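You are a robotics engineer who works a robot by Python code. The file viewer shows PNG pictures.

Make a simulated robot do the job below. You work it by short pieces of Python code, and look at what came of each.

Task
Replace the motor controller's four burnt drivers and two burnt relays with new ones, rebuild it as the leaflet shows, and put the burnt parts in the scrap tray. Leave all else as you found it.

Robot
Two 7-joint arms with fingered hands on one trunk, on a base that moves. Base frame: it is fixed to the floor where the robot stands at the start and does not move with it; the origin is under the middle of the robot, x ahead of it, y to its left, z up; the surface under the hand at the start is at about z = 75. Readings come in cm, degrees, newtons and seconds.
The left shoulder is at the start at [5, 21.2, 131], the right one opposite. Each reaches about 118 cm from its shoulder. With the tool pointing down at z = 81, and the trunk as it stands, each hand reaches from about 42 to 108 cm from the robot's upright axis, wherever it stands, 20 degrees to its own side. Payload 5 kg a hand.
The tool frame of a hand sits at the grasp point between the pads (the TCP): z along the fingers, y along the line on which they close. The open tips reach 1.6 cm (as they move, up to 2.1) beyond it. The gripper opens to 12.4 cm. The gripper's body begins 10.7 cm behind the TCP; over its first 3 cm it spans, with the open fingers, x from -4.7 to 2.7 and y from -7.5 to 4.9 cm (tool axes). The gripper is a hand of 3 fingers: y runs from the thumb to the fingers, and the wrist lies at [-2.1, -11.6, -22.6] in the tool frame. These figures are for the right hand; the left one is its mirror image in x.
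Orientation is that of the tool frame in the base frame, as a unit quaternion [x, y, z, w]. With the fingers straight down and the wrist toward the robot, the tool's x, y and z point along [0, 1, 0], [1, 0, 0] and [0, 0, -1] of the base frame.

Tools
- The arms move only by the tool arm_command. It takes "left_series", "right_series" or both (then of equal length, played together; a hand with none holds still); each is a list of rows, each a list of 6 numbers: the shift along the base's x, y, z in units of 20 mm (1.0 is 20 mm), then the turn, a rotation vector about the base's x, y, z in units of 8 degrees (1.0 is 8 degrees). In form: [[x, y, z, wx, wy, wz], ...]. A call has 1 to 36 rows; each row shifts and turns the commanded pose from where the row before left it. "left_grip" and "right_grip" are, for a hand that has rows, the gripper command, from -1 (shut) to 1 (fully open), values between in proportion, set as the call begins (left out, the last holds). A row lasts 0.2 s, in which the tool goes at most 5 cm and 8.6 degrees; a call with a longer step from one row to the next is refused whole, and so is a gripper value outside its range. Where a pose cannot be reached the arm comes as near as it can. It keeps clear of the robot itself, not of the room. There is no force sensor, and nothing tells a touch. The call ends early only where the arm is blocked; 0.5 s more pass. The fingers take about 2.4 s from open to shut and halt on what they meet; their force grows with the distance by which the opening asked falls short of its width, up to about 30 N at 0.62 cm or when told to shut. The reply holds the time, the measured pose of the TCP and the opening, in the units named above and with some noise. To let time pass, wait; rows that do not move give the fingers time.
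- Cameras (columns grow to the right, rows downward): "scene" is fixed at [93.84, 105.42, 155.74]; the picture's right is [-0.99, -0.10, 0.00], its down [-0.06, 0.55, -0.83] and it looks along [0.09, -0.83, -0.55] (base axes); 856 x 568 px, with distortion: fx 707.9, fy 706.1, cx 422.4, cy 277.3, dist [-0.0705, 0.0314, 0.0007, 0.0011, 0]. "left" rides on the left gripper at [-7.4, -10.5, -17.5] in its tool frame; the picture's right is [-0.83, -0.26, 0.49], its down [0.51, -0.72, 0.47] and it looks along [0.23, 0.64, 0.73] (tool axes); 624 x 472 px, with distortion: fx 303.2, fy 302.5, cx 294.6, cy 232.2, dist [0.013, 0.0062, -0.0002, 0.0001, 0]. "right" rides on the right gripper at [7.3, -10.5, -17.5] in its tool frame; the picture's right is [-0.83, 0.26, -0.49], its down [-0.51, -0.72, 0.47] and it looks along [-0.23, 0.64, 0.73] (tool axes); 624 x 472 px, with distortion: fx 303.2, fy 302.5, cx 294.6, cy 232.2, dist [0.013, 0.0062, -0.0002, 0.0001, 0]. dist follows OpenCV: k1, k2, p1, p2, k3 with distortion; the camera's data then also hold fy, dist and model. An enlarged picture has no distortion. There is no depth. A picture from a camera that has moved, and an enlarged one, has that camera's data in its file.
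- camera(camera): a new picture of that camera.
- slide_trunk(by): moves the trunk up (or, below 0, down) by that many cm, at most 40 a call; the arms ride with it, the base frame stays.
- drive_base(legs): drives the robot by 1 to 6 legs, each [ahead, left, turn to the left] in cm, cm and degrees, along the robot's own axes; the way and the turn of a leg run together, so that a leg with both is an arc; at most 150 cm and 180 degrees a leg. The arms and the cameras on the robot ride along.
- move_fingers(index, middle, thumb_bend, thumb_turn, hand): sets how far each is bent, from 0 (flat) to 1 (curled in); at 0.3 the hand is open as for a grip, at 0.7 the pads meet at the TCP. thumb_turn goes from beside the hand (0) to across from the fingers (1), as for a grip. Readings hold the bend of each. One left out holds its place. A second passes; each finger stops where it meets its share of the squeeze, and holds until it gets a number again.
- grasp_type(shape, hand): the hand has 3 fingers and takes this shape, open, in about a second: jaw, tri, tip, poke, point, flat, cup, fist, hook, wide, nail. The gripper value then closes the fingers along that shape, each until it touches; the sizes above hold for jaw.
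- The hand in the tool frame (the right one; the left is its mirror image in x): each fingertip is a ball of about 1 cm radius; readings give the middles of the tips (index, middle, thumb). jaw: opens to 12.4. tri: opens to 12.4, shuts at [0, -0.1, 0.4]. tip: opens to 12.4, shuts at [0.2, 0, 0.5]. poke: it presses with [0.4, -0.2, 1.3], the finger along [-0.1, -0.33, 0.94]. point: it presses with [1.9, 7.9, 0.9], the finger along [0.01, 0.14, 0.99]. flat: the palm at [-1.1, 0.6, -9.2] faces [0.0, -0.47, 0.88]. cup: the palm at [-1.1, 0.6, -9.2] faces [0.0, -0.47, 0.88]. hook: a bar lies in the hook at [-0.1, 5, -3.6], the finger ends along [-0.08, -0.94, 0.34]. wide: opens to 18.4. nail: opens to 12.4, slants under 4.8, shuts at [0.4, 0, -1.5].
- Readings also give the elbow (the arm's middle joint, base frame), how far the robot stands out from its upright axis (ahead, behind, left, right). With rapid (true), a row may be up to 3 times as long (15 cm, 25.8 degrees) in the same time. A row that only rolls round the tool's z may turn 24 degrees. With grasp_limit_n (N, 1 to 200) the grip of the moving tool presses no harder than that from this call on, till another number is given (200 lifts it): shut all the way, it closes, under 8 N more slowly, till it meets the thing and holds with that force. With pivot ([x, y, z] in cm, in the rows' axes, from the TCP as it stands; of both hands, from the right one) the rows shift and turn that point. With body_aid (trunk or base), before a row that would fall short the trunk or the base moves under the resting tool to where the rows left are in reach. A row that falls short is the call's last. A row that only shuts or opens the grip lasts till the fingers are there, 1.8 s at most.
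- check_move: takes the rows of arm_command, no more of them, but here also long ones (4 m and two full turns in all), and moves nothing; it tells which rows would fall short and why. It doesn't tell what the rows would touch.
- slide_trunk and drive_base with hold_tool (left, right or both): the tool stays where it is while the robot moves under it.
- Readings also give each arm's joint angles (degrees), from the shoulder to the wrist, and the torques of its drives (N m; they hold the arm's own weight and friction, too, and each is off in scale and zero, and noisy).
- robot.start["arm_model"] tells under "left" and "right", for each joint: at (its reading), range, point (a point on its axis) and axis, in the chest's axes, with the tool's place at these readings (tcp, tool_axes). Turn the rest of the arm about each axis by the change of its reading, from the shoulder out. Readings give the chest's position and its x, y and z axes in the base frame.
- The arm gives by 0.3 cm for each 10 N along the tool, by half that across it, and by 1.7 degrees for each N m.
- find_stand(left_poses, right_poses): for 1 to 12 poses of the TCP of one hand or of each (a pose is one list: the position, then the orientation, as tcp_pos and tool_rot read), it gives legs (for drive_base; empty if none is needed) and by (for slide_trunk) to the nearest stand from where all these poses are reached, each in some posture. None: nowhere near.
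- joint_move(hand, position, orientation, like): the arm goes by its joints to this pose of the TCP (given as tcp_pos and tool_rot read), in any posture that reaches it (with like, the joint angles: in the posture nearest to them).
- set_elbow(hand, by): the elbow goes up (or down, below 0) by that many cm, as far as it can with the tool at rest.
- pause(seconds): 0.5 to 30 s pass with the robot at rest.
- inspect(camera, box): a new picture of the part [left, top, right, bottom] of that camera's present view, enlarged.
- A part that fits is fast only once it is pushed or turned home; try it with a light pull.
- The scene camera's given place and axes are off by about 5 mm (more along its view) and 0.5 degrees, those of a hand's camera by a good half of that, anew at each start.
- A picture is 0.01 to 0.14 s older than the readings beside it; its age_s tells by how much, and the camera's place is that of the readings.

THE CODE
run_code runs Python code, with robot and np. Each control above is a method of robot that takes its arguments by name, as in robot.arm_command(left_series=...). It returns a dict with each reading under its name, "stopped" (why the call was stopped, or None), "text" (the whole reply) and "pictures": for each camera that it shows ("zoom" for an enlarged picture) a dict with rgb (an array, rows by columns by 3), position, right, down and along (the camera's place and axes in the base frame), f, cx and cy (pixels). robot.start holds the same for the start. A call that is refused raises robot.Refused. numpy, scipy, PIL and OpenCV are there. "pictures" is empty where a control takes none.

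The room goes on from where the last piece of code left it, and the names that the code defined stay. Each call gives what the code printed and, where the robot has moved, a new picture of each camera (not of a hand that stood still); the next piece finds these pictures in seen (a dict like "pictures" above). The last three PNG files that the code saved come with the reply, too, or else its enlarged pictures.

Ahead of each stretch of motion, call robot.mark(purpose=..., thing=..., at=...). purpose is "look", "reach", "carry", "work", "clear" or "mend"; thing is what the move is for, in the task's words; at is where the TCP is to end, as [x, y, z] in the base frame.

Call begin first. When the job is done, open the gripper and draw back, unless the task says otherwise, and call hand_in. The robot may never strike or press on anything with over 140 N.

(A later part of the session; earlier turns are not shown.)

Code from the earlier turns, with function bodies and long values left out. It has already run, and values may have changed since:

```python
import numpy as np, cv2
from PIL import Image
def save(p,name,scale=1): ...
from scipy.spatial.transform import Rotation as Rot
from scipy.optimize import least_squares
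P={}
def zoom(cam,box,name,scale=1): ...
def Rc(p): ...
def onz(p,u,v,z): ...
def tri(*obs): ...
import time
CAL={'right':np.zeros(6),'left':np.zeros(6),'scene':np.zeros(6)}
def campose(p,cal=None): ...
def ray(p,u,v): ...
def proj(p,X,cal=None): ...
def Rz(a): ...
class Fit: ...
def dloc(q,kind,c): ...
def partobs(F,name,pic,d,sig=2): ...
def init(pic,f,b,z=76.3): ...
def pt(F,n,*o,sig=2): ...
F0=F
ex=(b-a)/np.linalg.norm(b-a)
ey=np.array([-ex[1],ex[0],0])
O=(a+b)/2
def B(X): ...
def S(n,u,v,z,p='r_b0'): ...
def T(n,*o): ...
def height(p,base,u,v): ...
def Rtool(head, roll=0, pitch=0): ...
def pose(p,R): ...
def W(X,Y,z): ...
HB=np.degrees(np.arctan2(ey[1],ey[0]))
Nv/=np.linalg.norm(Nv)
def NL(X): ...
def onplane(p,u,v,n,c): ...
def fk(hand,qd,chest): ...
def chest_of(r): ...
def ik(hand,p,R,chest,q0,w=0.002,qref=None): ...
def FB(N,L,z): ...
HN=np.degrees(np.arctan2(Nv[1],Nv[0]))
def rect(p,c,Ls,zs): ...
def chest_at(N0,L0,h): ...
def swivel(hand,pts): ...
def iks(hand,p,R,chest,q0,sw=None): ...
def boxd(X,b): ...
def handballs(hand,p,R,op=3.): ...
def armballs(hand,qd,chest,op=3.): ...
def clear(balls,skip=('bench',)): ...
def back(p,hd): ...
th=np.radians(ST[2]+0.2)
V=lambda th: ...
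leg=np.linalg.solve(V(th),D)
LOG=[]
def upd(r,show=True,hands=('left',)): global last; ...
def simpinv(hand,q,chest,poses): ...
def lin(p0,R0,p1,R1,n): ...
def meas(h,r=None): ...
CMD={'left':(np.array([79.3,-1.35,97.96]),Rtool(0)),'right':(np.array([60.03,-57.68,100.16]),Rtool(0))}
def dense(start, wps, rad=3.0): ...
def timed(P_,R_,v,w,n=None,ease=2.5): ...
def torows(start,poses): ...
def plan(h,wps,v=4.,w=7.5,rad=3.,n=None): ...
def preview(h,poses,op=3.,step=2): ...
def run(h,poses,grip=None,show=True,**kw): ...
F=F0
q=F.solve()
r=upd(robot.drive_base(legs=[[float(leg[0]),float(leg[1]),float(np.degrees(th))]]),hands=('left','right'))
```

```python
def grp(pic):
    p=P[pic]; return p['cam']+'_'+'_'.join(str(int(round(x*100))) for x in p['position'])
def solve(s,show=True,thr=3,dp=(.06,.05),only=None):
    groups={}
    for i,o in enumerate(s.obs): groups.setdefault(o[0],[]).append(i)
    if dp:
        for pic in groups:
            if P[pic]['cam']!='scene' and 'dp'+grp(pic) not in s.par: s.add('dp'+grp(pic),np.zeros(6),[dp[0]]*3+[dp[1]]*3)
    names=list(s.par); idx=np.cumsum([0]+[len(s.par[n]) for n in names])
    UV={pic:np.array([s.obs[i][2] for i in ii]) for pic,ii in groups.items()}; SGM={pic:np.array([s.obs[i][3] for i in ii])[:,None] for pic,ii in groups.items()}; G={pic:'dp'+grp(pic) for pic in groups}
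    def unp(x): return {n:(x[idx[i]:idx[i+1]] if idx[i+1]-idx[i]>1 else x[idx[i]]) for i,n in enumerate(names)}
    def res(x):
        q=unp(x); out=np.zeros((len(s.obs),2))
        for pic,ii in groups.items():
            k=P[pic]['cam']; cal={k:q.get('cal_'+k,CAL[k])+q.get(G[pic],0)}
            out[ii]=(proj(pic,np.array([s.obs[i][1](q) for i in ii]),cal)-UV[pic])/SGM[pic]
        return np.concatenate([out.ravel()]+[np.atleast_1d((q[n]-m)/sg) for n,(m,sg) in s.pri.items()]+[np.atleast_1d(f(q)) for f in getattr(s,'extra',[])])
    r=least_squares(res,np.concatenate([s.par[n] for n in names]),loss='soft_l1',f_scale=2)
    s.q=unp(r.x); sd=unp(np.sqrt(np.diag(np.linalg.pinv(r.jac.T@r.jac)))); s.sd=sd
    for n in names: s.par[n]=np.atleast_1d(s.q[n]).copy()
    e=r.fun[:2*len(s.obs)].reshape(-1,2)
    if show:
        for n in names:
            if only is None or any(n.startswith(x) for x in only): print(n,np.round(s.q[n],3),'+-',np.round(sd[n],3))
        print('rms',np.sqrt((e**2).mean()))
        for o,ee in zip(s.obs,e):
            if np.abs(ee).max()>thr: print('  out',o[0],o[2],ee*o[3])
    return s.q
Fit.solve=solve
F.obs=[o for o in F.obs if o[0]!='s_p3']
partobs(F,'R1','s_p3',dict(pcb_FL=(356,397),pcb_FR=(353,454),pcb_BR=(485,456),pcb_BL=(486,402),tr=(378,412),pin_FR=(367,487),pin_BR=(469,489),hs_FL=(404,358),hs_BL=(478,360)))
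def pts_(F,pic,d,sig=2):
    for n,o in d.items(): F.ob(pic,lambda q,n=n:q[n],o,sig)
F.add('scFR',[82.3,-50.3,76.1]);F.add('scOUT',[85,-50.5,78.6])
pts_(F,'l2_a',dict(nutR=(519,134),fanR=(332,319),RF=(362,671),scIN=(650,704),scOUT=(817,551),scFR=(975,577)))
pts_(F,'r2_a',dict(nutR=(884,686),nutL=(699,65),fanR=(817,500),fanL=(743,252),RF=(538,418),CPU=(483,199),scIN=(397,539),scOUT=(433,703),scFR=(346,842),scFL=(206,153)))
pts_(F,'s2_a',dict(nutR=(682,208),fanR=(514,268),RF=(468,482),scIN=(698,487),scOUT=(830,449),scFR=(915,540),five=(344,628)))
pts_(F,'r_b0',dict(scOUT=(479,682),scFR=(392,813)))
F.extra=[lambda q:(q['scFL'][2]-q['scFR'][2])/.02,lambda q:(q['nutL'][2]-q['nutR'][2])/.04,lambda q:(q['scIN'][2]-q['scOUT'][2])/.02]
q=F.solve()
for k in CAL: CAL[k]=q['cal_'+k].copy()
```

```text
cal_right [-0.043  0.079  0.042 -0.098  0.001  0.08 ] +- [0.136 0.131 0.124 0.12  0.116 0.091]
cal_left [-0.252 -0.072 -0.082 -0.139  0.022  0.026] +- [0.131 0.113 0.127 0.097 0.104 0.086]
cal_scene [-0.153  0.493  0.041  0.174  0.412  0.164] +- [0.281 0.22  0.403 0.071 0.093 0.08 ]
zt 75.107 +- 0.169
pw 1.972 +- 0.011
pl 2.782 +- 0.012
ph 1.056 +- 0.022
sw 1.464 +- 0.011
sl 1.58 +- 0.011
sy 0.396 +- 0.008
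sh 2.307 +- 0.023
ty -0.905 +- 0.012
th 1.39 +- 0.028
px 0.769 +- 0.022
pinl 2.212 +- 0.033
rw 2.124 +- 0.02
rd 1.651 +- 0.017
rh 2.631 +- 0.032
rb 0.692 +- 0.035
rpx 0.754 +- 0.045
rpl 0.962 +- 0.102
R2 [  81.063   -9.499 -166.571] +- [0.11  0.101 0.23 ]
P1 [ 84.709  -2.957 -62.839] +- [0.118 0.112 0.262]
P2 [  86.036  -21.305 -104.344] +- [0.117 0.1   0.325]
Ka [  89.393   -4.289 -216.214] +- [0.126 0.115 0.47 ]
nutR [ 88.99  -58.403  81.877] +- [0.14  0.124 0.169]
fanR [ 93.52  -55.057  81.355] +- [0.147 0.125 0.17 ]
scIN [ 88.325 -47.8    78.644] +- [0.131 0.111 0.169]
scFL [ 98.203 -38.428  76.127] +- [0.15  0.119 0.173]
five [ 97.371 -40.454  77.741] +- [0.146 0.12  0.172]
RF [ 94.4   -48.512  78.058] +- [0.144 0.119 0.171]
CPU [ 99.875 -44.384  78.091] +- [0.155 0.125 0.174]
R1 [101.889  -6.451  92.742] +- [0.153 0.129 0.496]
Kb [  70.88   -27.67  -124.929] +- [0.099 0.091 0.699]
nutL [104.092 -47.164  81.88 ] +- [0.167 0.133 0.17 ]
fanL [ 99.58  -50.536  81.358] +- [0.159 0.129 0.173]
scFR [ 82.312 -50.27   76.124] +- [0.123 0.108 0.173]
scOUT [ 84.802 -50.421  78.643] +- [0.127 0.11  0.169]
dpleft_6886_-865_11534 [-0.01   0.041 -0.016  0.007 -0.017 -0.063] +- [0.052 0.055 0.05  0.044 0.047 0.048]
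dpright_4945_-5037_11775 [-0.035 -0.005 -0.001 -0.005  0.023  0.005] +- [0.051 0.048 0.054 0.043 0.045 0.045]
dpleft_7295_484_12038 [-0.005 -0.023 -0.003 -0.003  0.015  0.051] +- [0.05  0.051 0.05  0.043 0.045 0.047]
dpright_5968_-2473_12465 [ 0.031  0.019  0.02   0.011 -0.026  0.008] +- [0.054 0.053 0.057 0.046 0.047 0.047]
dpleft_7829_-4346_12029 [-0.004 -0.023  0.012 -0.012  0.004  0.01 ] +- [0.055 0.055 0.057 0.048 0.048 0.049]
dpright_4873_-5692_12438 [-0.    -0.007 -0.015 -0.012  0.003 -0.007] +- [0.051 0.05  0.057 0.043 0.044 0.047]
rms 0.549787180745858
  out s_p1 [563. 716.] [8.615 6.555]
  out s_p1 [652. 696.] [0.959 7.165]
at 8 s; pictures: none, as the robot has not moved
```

```python
def setboard(a,b):
    global O,ex,ey,HB
    ex=(b-a)*[1,1,0]; ex/=np.linalg.norm(ex); ey=np.array([-ex[1],ex[0],0]); O=(a+b)/2*[1,1,0]; HB=np.degrees(np.arctan2(ey[1],ey[0]))
setboard(q['scFL'],q['scFR']); print(O,HB,B(q['nutL']),B(q['nutR']),B(q['fanL']),B(q['fanR']))
print('nut dia',np.linalg.norm(onz('l2_a',461,140,81.88)-onz('l2_a',578,130,81.88)),np.linalg.norm(onz('l2_a',516,81,81.88)-onz('l2_a',524,191,81.88)))
print('nut side',height('s2_a',q['nutR']+1.15*np.array([0.03,1,0]),683,230),height('s2_a',q['nutR']+1.15*np.array([0.03,1,0]),683,261))
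P['left2']=dict(seen['left'],cam='left'); print('hook',NL(onplane('s2_a',563,48,Nv,120.4)),NL(onplane('left2',352,201,Nv,120.4)))
T('plate corner top',('l2_a',340,468),('s2_a',495,346));T('plate pocket FR',('l2_a',483,338),('s2_a',623,313),('r2_a',738,592))
NUTR=q['nutR'].copy(); NUTL=q['nutL'].copy()
def G(w): return w/6.2-1
CMD['left']=(meas('left')[0],Rtool(np.degrees(np.arctan2(meas('left')[1][1,1],meas('left')[1][0,1]))))
robot.mark(purpose='reach',thing='right thumb nut',at=[float(NUTR[0]),float(NUTR[1]),82.1])
r=upd(robot.grasp_type(shape='tri',hand='left'))
pl=plan('left',[(NUTR*[1,1,0]+[0,0,92],Rtool(HN-55)),(NUTR*[1,1,0]+[0,0,86.5],Rtool(HN-60))],v=2.5,w=6)
preview('left',pl,8)
r=run('left',pl,grip=G(3.8))
```

```text
[ 90.257 -44.349   0.   ] -53.30788351895232 [-9.411 10.524 81.88 ] [ 9.414 10.512 81.877] [-3.779 10.531 81.358] [ 3.782 10.536 81.355]
nut dia 2.5195426914960835 2.4421400957901573
nut side [ 88.96  -57.252  81.719] [ 88.894 -57.249  80.793]
hook [120.4     0.714  78.54 ] [120.4     0.503  77.871]
plate corner top [ 93.891 -52.149  80.36 ] [ 1.747  8.426 80.36 ] [0.034 0.034]
plate pocket FR [ 90.519 -54.592  80.402] [ 5.91   8.37  80.402] [0.023 0.03  0.042]
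t 9.3 stopped None | chest [22.7, -1.02, 131.52] [20.2, 0.93, -41.4]
  left [88.74, -50.75, 102.88] [0.984, 0.177, 0.0, 0.001] w 12.22 tri bend [0.31, 0.3, 0.3, 0.97] 
   tips [[-1.28, 7.12, 0.36], [1.22, 7.22, 0.48], [-0.01, -7.24, 0.17]] 
   q [75.7, 22.7, -40.7, 86.5, 44.7, -80.4, 10.8] elbow [77.7, 0.69, 107.65] 
   tq [48.8, 3.91, 15.72, 10.53, -0.34, 0.27, 0.01]
rows 9 min clearance (np.float64(7.6), 'wall') at row 6 final q [ 77.  12. -44.  55.  63. -66. -37.] elbow [ 61.252  41.822 106.807] min j4 55 max|j6| 79
t 11.6 stopped None | chest [22.7, -1.03, 131.52] [20.2, 0.93, -41.4]
  left [89.08, -58.6, 86.47] [0.996, -0.087, -0.001, 0.0] w 3.81 tri bend [0.58, 0.58, 0.57, 1.0] 
   tips [[-1.16, 2.81, 0.46], [1.26, 2.8, 0.55], [0.01, -3.08, 0.41]] 
   q [76.5, 11.4, -42.9, 53.9, 62.1, -65.9, -37.0] elbow [73.46, -8.0, 106.7] 
   tq [52.69, 2.05, 12.01, 13.23, 0.46, -0.01, 0.04]
  err [ 0.09 -0.2  -0.03] [0.01 0.11 0.23]
at 12 s; pictures: scene, left
```

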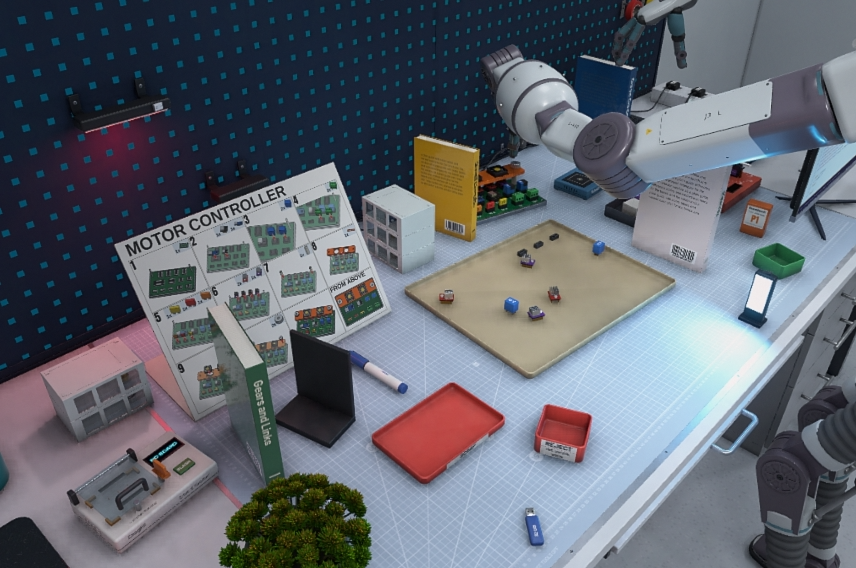

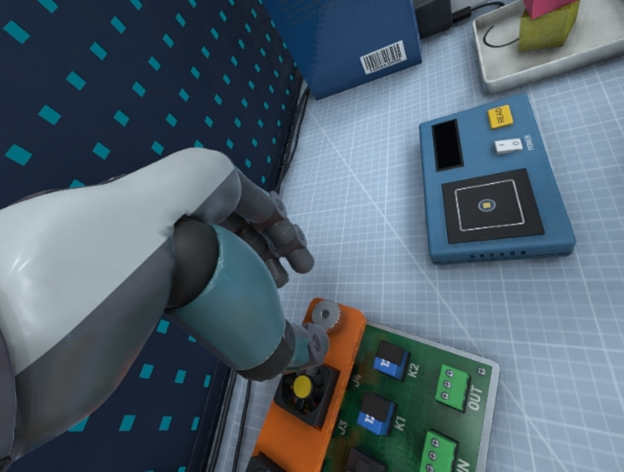

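```python
def zat(cam,X,name,scale=1.5,k=6.,size=None):
    base=P[cam+'0'] if cam=='scene' else dict(robot.camera(camera=cam)['pictures'][cam],cam=cam)
    u,v=proj(base,X)[0]; H,Wd=base['rgb'].shape[:2]; w,h=Wd/k/2,H/k/2
    u=np.clip(u,w,Wd-w);v=np.clip(v,h,H-h)
    return zoom(cam,[int(round(u-w)),int(round(v-h)),int(round(u+w)),int(round(v+h))],name,scale)
def tips(h='left',r=None):
    r=r or last; p,R=meas(h,r); return p+np.array(r[h+'_fingertips'])@R.T
def draw(name,balls=(),pts=(),lines=(),out=None):
    p=P[name]; im=np.array(Image.fromarray(p['rgb']).resize((int(p['rgb'].shape[1]*p['scale']),int(p['rgb'].shape[0]*p['scale'])),Image.LANCZOS))
    o,R=campose(p)
    for c,rad in balls:
        d=(c-o)/np.linalg.norm(c-o); a=np.cross(d,[0,0,1]); a/=np.linalg.norm(a); b=np.cross(d,a); t=np.linspace(0,2*np.pi,40)[:,None]
        cv2.polylines(im,[np.round(proj(p,c+rad*(np.cos(t)*a+np.sin(t)*b))*16).astype(np.int32)],True,(255,255,0),1,cv2.LINE_AA,4)
    for X in pts: cv2.circle(im,tuple(np.round(proj(p,X)[0]*16).astype(int).tolist()),40,(0,255,0),-1,cv2.LINE_AA,4)
    for Lx in lines: cv2.polylines(im,[np.round(proj(p,np.array(Lx))*16).astype(np.int32)],False,(0,255,0),1,cv2.LINE_AA,4)
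    Image.fromarray(im).save(out or name+'.png')
tp=tips()
zat('left',NUTR+[0,0,2],'l3_a',2,3.5); zat('scene',NUTR+[0,0,2],'s3_a',1.5); zat('right',NUTR+[0,0,2],'r3_a',2,4)
for n in ('l3_a','s3_a','r3_a'): draw(n,[(t,1) for t in tp],[NUTR,q['fanR']])
```

```text
at 12 s; pictures: l3_a.png, s3_a.png, r3_a.png
```

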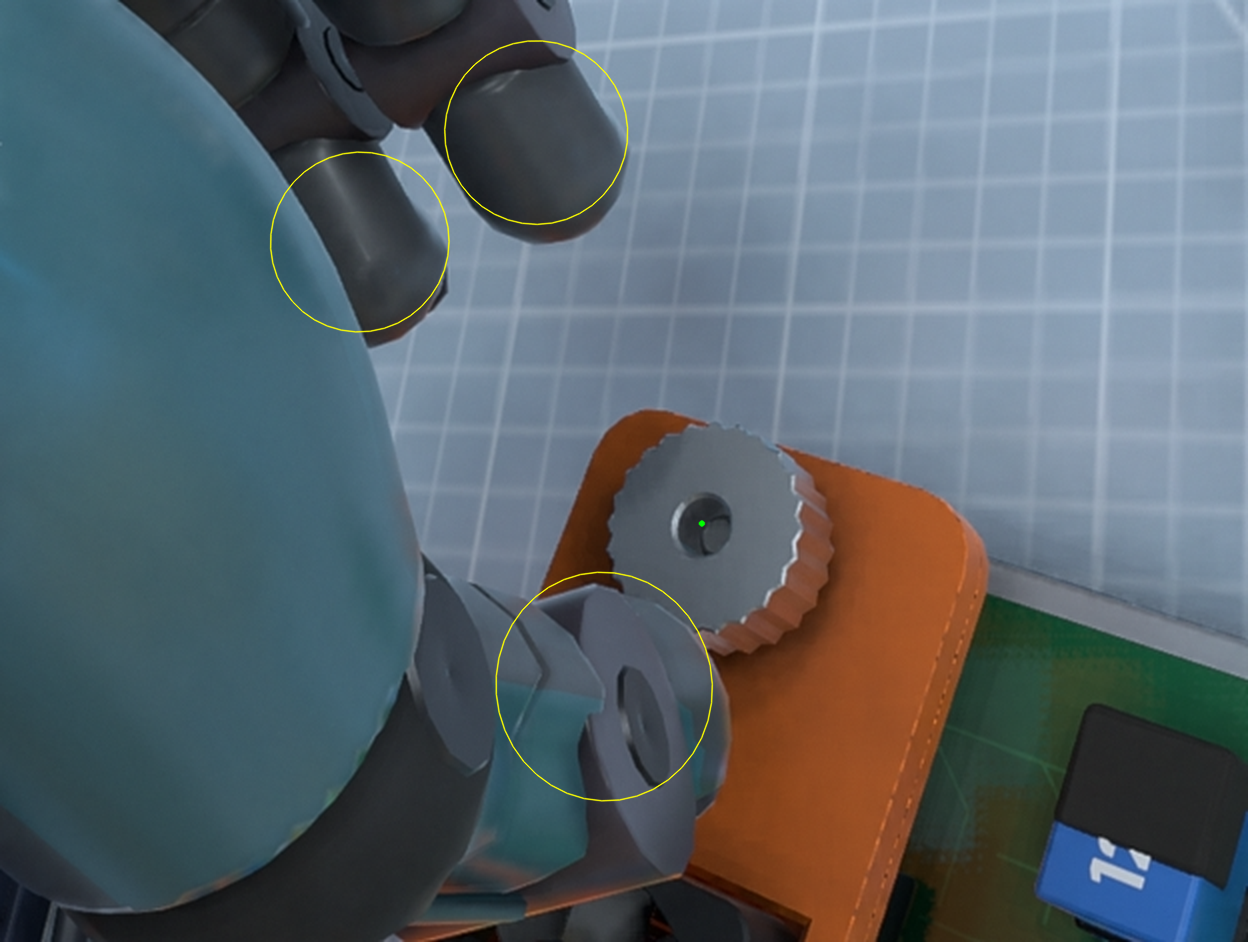

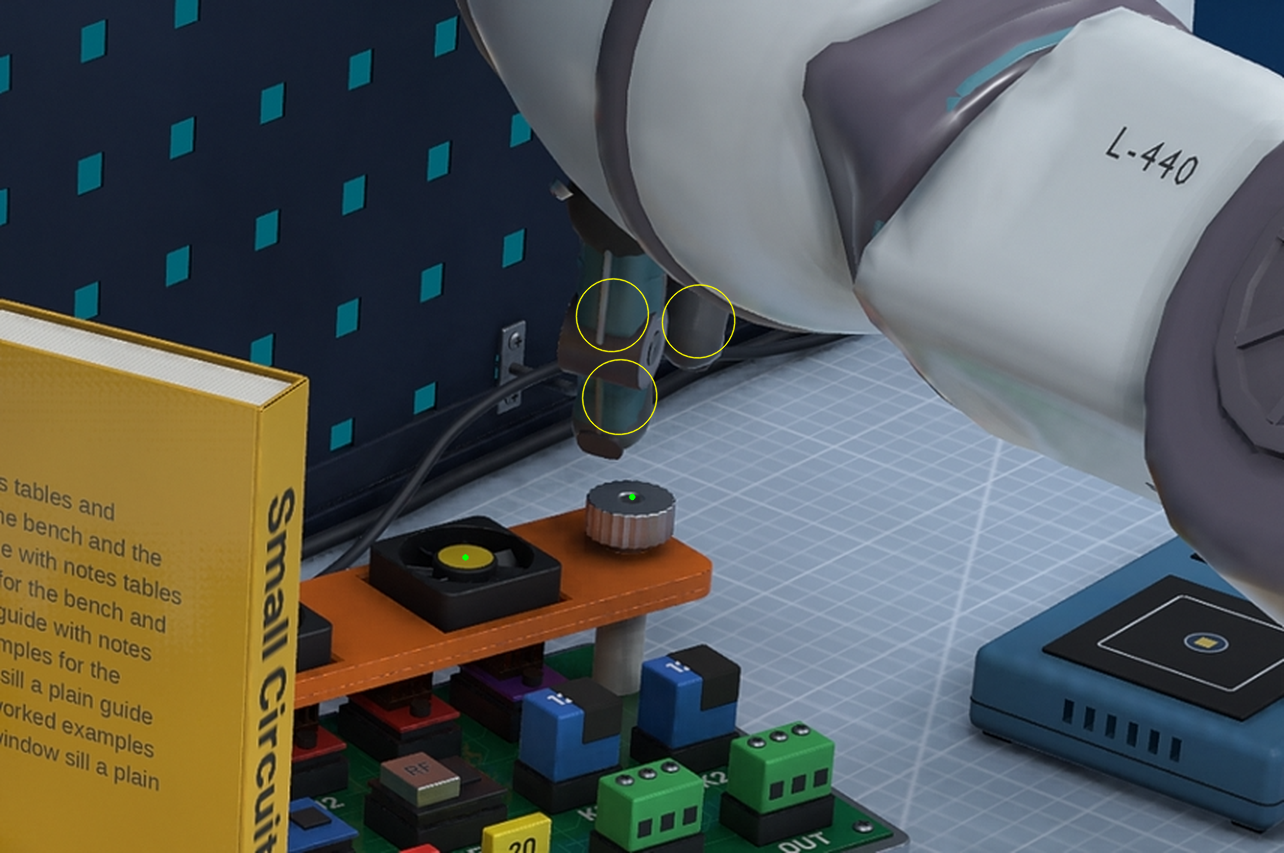

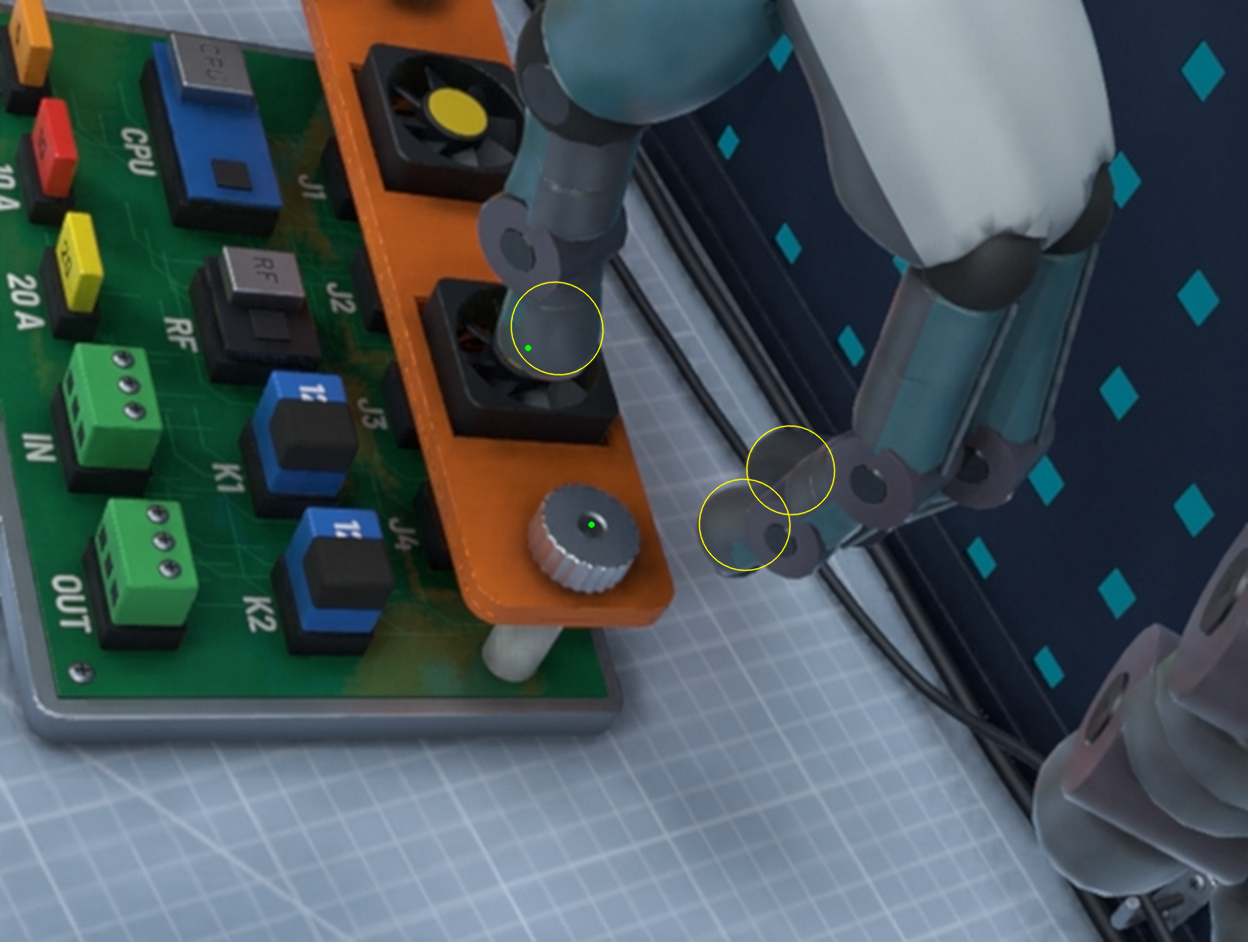

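```python
offs=[]
for pic,rd in (('left0',robot.start),('l1_a',LOG[1]),('l2_a',LOG[2]),('l3_a',last)):
    p,R=meas('left',rd); offs.append((R.T@(P[pic]['position']-p),R.T@Rc(P[pic]).T)); print(offs[-1][0],np.degrees(Rot.from_matrix(offs[-1][1]).as_rotvec()))
def shift(h,d,R=None):
    return (CMD[h][0]+np.array(d,float),CMD[h][1] if R is None else R)
def resync(h='left'):
    # fold the standing offset between aim and measured pose into my record of the aim
    p,R=meas(h); CMD[h]=(p,CMD[h][1])
p,_=meas('left'); CMD['left']=(CMD['left'][0]+(p-CMD['left'][0])*.7,CMD['left'][1])
tg=np.array([NUTR[0],NUTR[1],82.15])
r=run('left',plan('left',[(tg,Rtool(HN-60))],v=1.5))
tp=tips()
zat('left',NUTR,'l4_a',2,4); zat('scene',NUTR,'s4_a',1.5); zat('right',NUTR,'r4_a',2,6)
for n in ('l4_a','s4_a','r4_a'): draw(n,[(t,1) for t in tp],[NUTR,q['fanR']])
```

```text
[ -7.3  -10.31 -17.39] [ -31.798  -48.907 -144.286]
[ -7.231 -10.599 -17.53 ] [ -31.774  -48.784 -144.155]
[ -7.249 -10.445 -17.482] [ -31.807  -48.688 -144.191]
[ -7.209 -10.583 -17.428] [ -31.699  -48.784 -144.167]
t 13.0 stopped None | chest [22.77, -0.95, 131.53] [20.2, 0.93, -41.4]
  left [88.97, -58.42, 82.38] [0.996, -0.087, -0.001, -0.001] w 3.69 tri bend [0.58, 0.58, 0.58, 1.0] 
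   tips [[-1.16, 2.81, 0.46], [1.26, 2.8, 0.55], [-0.02, -2.98, 0.38]] 
   q [74.8, 10.4, -42.7, 50.6, 61.9, -63.2, -39.9] elbow [72.35, -8.28, 105.75] 
   tq [50.17, 1.95, 10.76, 12.12, 0.38, -0.3, -0.02]
  err [-0.02 -0.02  0.23] [0.12 0.1  0.23]
at 15 s; pictures: scene, left, l4_a.png, s4_a.png, r4_a.png
```

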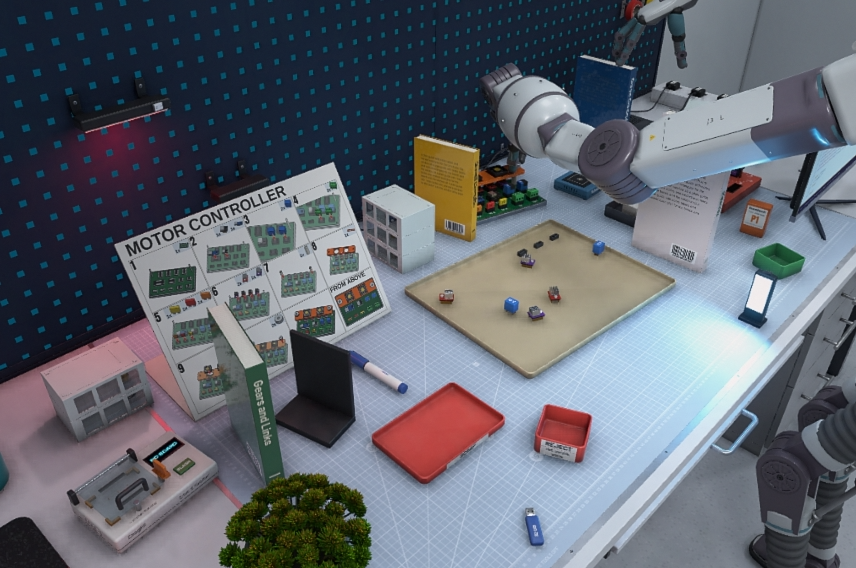

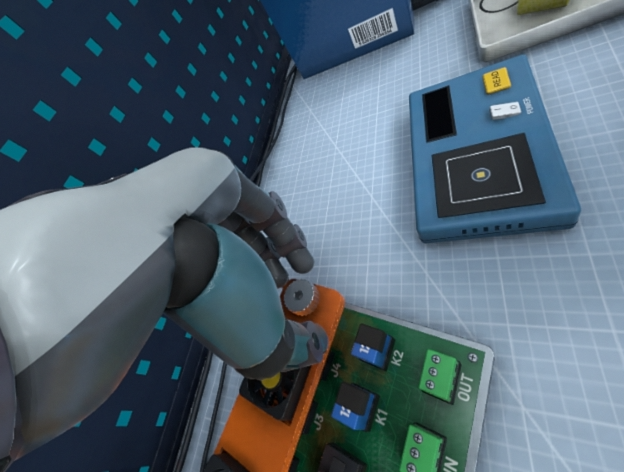

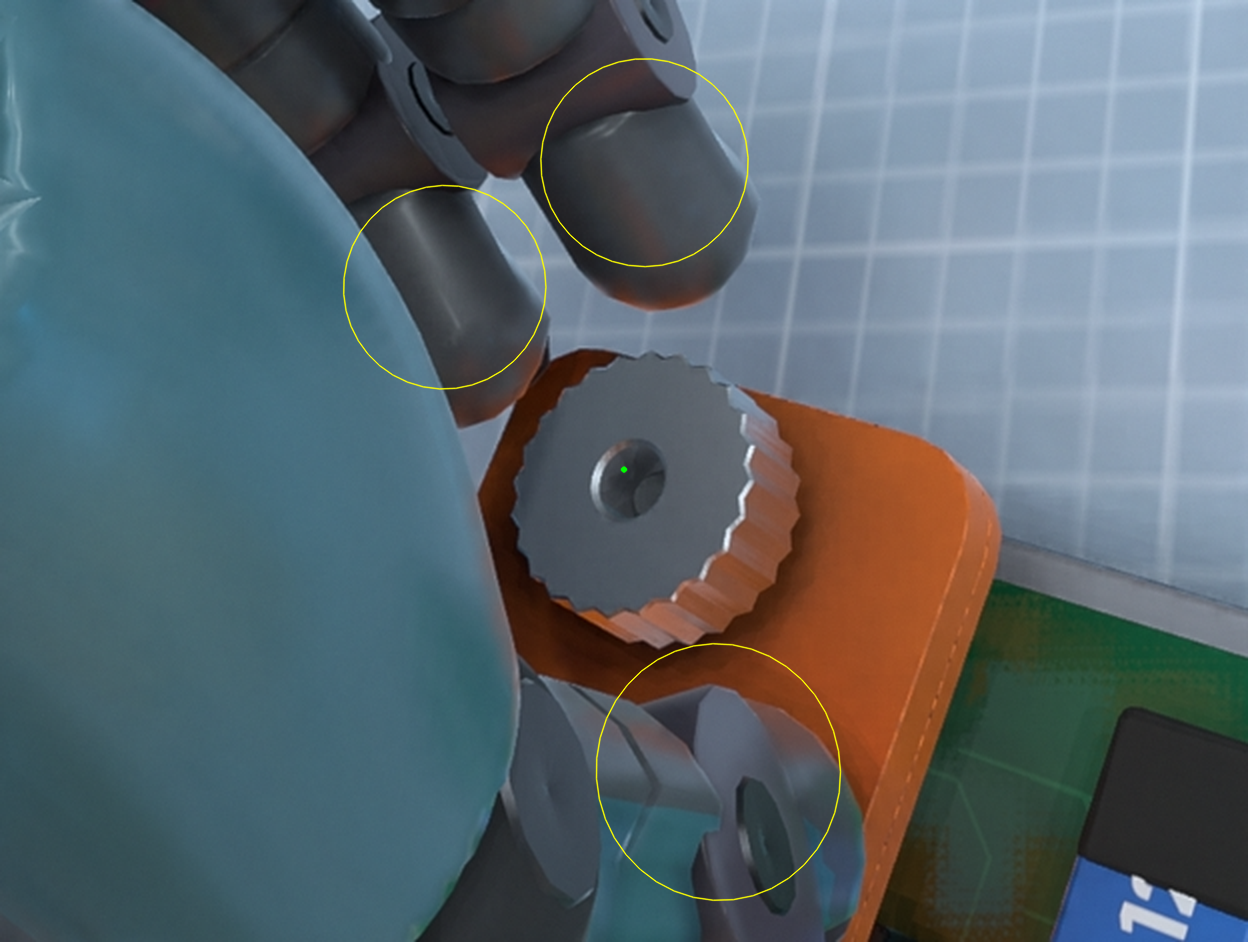

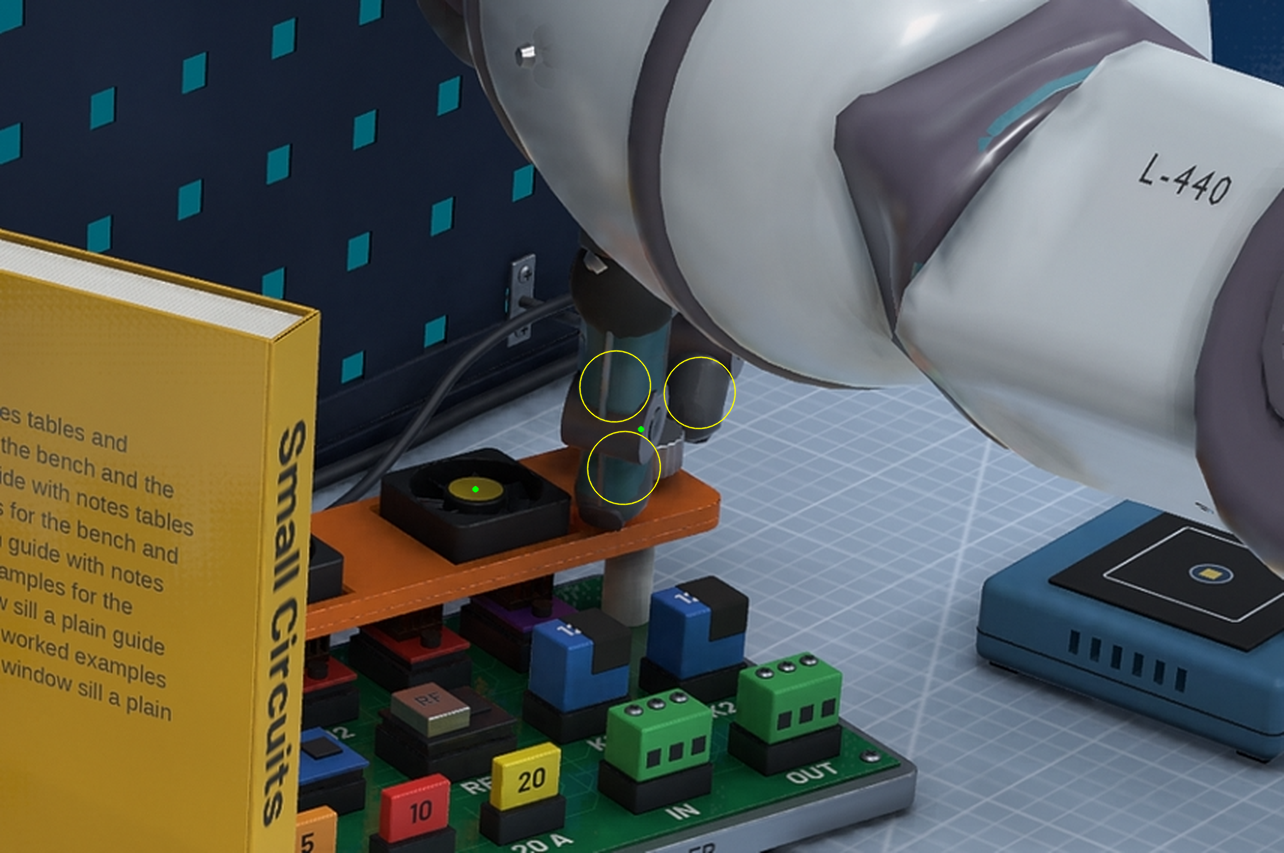

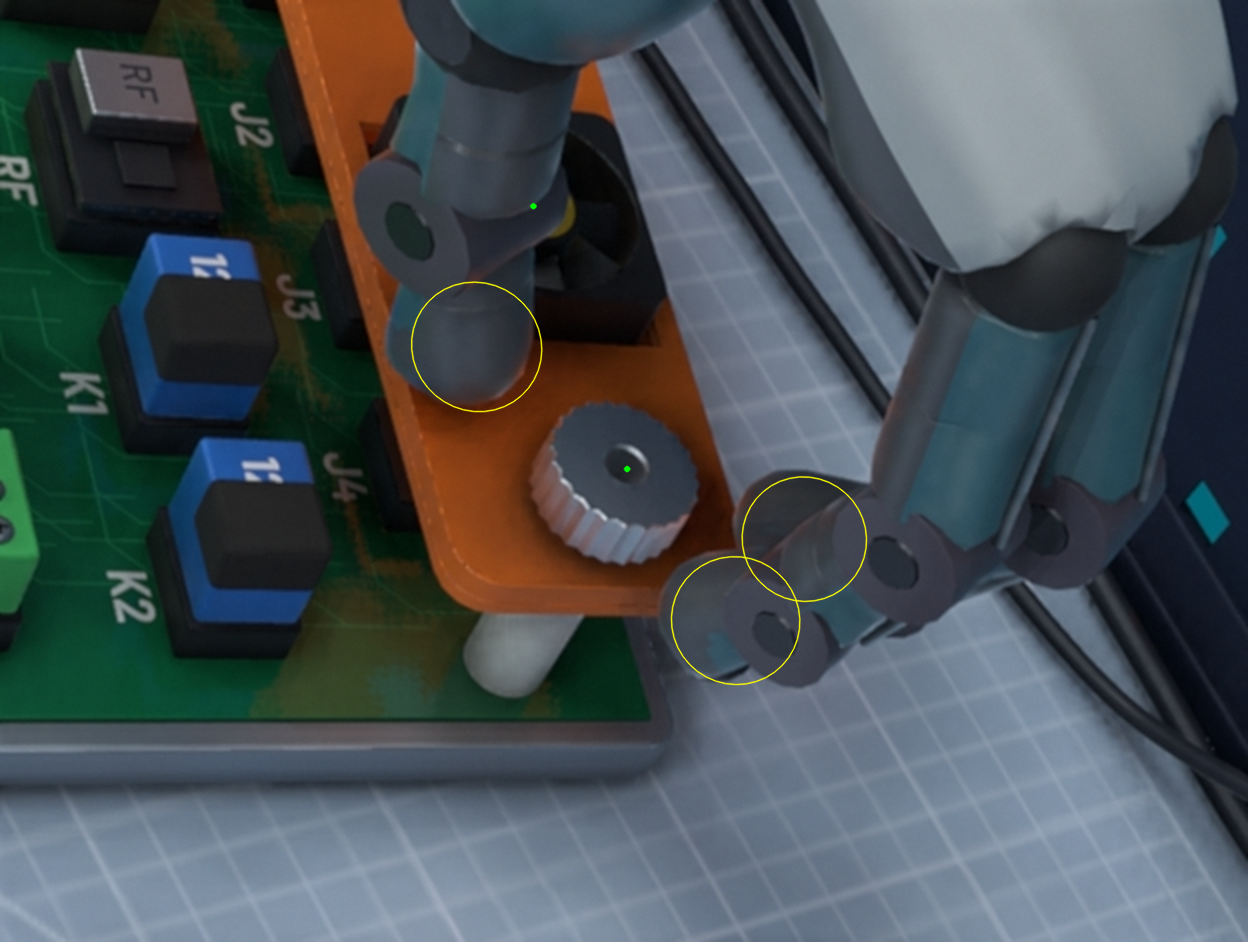

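```python
CO=np.mean([o[0] for o in offs],0); CR=Rot.from_matrix([o[1] for o in offs]).mean().as_matrix()
def tcp_from(p):
    if isinstance(p,str): p=P[p]
    R=Rc(p).T@CR.T; return np.array(p['position'])-R@CO,R
print(tcp_from('l4_a')[0],CMD['left'][0],tcp_from(seen['left'])[0])
for i in range(3):
    p=robot.camera(camera='left')['pictures']['left']; print(tcp_from(p)[0],p['age_s']); time.sleep(.5)
for n in ('r2_a','r3_a','r4_a'): print(n,P[n]['position'],P[n]['along'],P[n]['right'])
def patchshift(a,b,X,half=1.2,res=.02,normal=np.array([0,0,1.])):
    g=np.arange(-half,half,res); XX,YY=np.meshgrid(g,g); pts=X+XX.reshape(-1,1)*ex+YY.reshape(-1,1)*ey; out=[]
    for n in (a,b):
        p=dict(P[n],scale=1); uv=proj(p,pts).astype(np.float32)
        out.append(cv2.remap(cv2.cvtColor(p['rgb'],cv2.COLOR_RGB2GRAY),uv[:,0].reshape(XX.shape),uv[:,1].reshape(XX.shape),cv2.INTER_CUBIC).astype(np.float32))
    w=np.eye(2,3,dtype=np.float32); cc,w=cv2.findTransformECC(out[0],out[1],w,cv2.MOTION_TRANSLATION)
    return w[:,2]*res,round(cc,2)
zat('right',NUTR,'r4_b',2,4); zat('scene',NUTR,'s4_b',1.5)
for n in ('r3_a','r4_b'): print(n,patchshift('r2_a',n,q['scOUT'],.8),patchshift('r2_a',n,q['RF'],.6),patchshift('r2_a',n,W(12.5,3,75),.9))
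for n in ('s3_a','s4_a','s4_b'): print(n,patchshift('s2_a',n,q['scOUT'],.8),patchshift('s2_a',n,q['RF'],.6))
draw('l4_a',[(t,1) for t in tcp_from('l4_a')[0]+np.array(last['left_fingertips'])@tcp_from('l4_a')[1].T],[NUTR,q['fanR']])
```

```text
[ 89.051 -58.058  82.379] [ 88.99  -58.403  82.15 ] [ 89.033 -58.036  82.372]
[ 89.033 -58.036  82.372] 0.032
[ 89.033 -58.036  82.372] 0.015
[ 89.033 -58.036  82.372] 0.036
r2_a [ 48.73 -56.92 124.38] [ 0.632 -0.251 -0.733] [ 0.237 -0.838  0.491]
r3_a [ 48.69 -56.89 124.43] [ 0.633 -0.252 -0.732] [ 0.236 -0.838  0.492]
r4_a [ 48.6  -56.85 124.7 ] [ 0.632 -0.25  -0.733] [ 0.238 -0.838  0.492]
Traceback (most recent call last):
  File "code28", line 17, in <module>
    for n in ('r3_a','r4_b'): print(n,patchshift('r2_a',n,q['scOUT'],.8),patchshift('r2_a',n,q['RF'],.6),patchshift('r2_a',n,W(12.5,3,75),.9))
                                                                                                         ~~~~~~~~~~^^^^^^^^^^^^^^^^^^^^^^^^^^
  File "code28", line 14, in patchshift
    w=np.eye(2,3,dtype=np.float32); cc,w=cv2.findTransformECC(out[0],out[1],w,cv2.MOTION_TRANSLATION)
                                         ~~~~~~~~~~~~~~~~~~~~^^^^^^^^^^^^^^^^^^^^^^^^^^^^^^^^^^^^^^^^
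cv2.error: OpenCV(4.12.0) /io/opencv/modules/video/src/ecc.cpp:589: error: (-7:Iterations do not converge) The algorithm stopped before its convergence. The correlation is going to be minimized. Images may be uncorrelated or non-overlapped in function 'findTransformECC'
at 21 s; pictures: r4_b.png, s4_b.png
```

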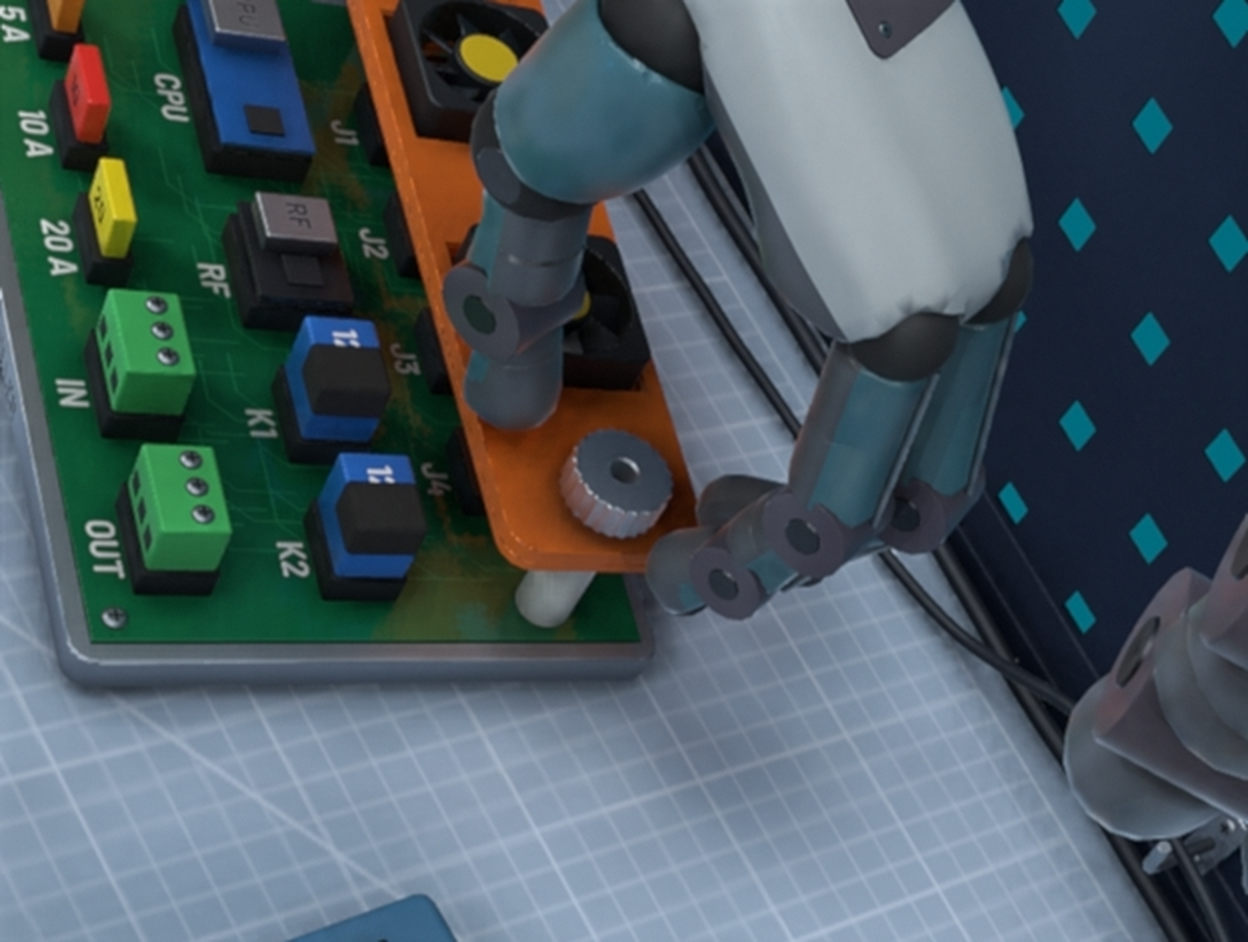

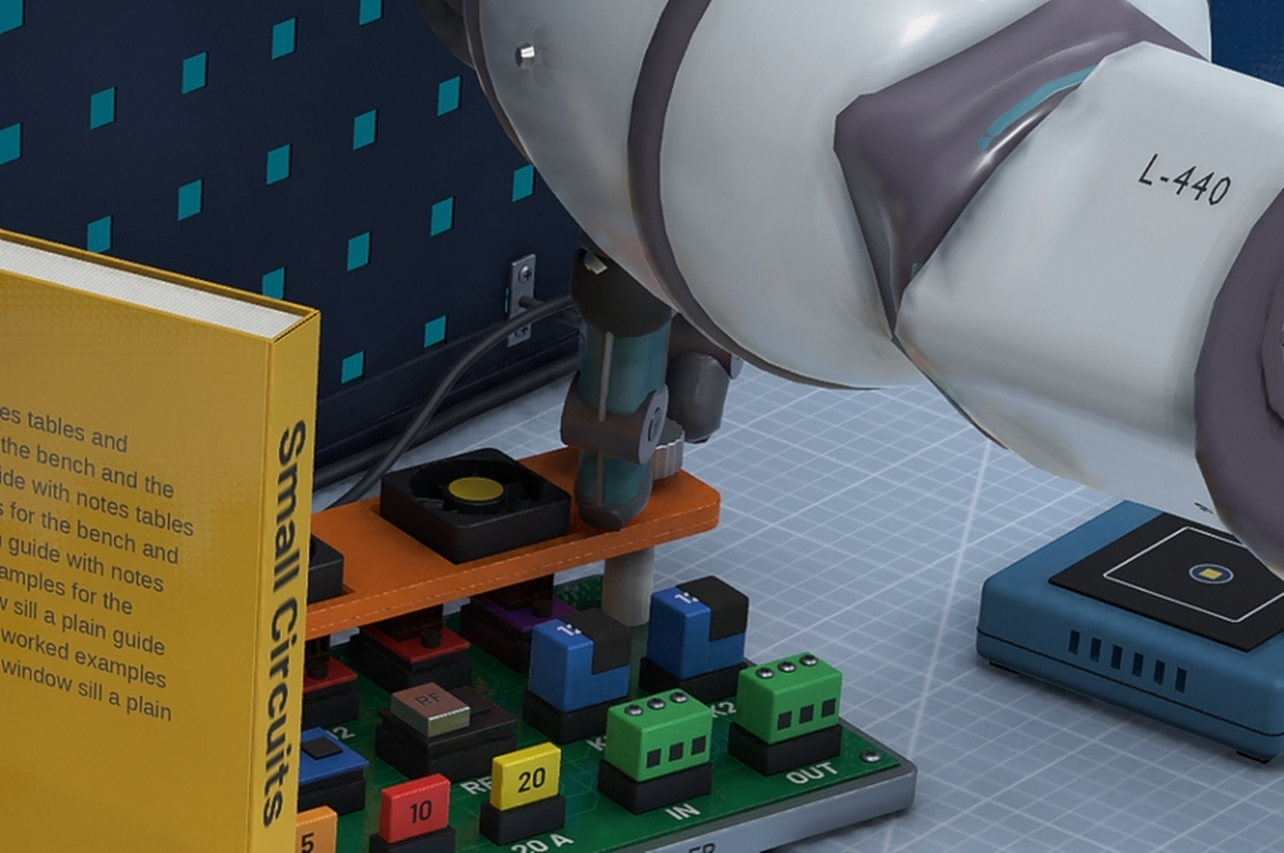

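```python
def psh(a,b,X,half=.8):
    try: return patchshift(a,b,X,half)
    except Exception as e: return None
for n in ('r3_a','r4_b'): print(n,psh('r2_a',n,q['scOUT']),psh('r2_a',n,q['RF'],.6),psh('r2_a',n,W(13.5,1,75),.9))
for n in ('s3_a','s4_a','s4_b'): print(n,psh('s2_a',n,q['scOUT']),psh('s2_a',n,q['RF'],.6))
print(tcp_from('l3_a')[0])
def tipsc(pic,r=None):
    p,R=tcp_from(pic); return p+np.array((r or last)['left_fingertips'])@R.T
for n in ('l4_a','s4_a','r4_a'): draw(n,[(t,1) for t in tipsc('l4_a')],[NUTR,q['fanR']])
```

```text
r3_a (array([-0.008, -0.002], dtype=float32), 0.98) (array([-0.01 , -0.004], dtype=float32), 0.81) None
r4_b (array([-0.102, -0.056], dtype=float32), 0.99) (array([ 0.098, -0.046], dtype=float32), 0.33) None
s3_a (array([ 0.002, -0.   ], dtype=float32), 0.99) (array([0.002, 0.003], dtype=float32), 0.94)
s4_a (array([0.013, 0.003], dtype=float32), 0.99) (array([0.007, 0.01 ], dtype=float32), 0.63)
s4_b (array([0.013, 0.003], dtype=float32), 0.99) (array([0.009, 0.01 ], dtype=float32), 0.81)
[ 89.116 -58.508  86.434]
at 21 s; pictures: l4_a.png, s4_a.png, r4_a.png
```

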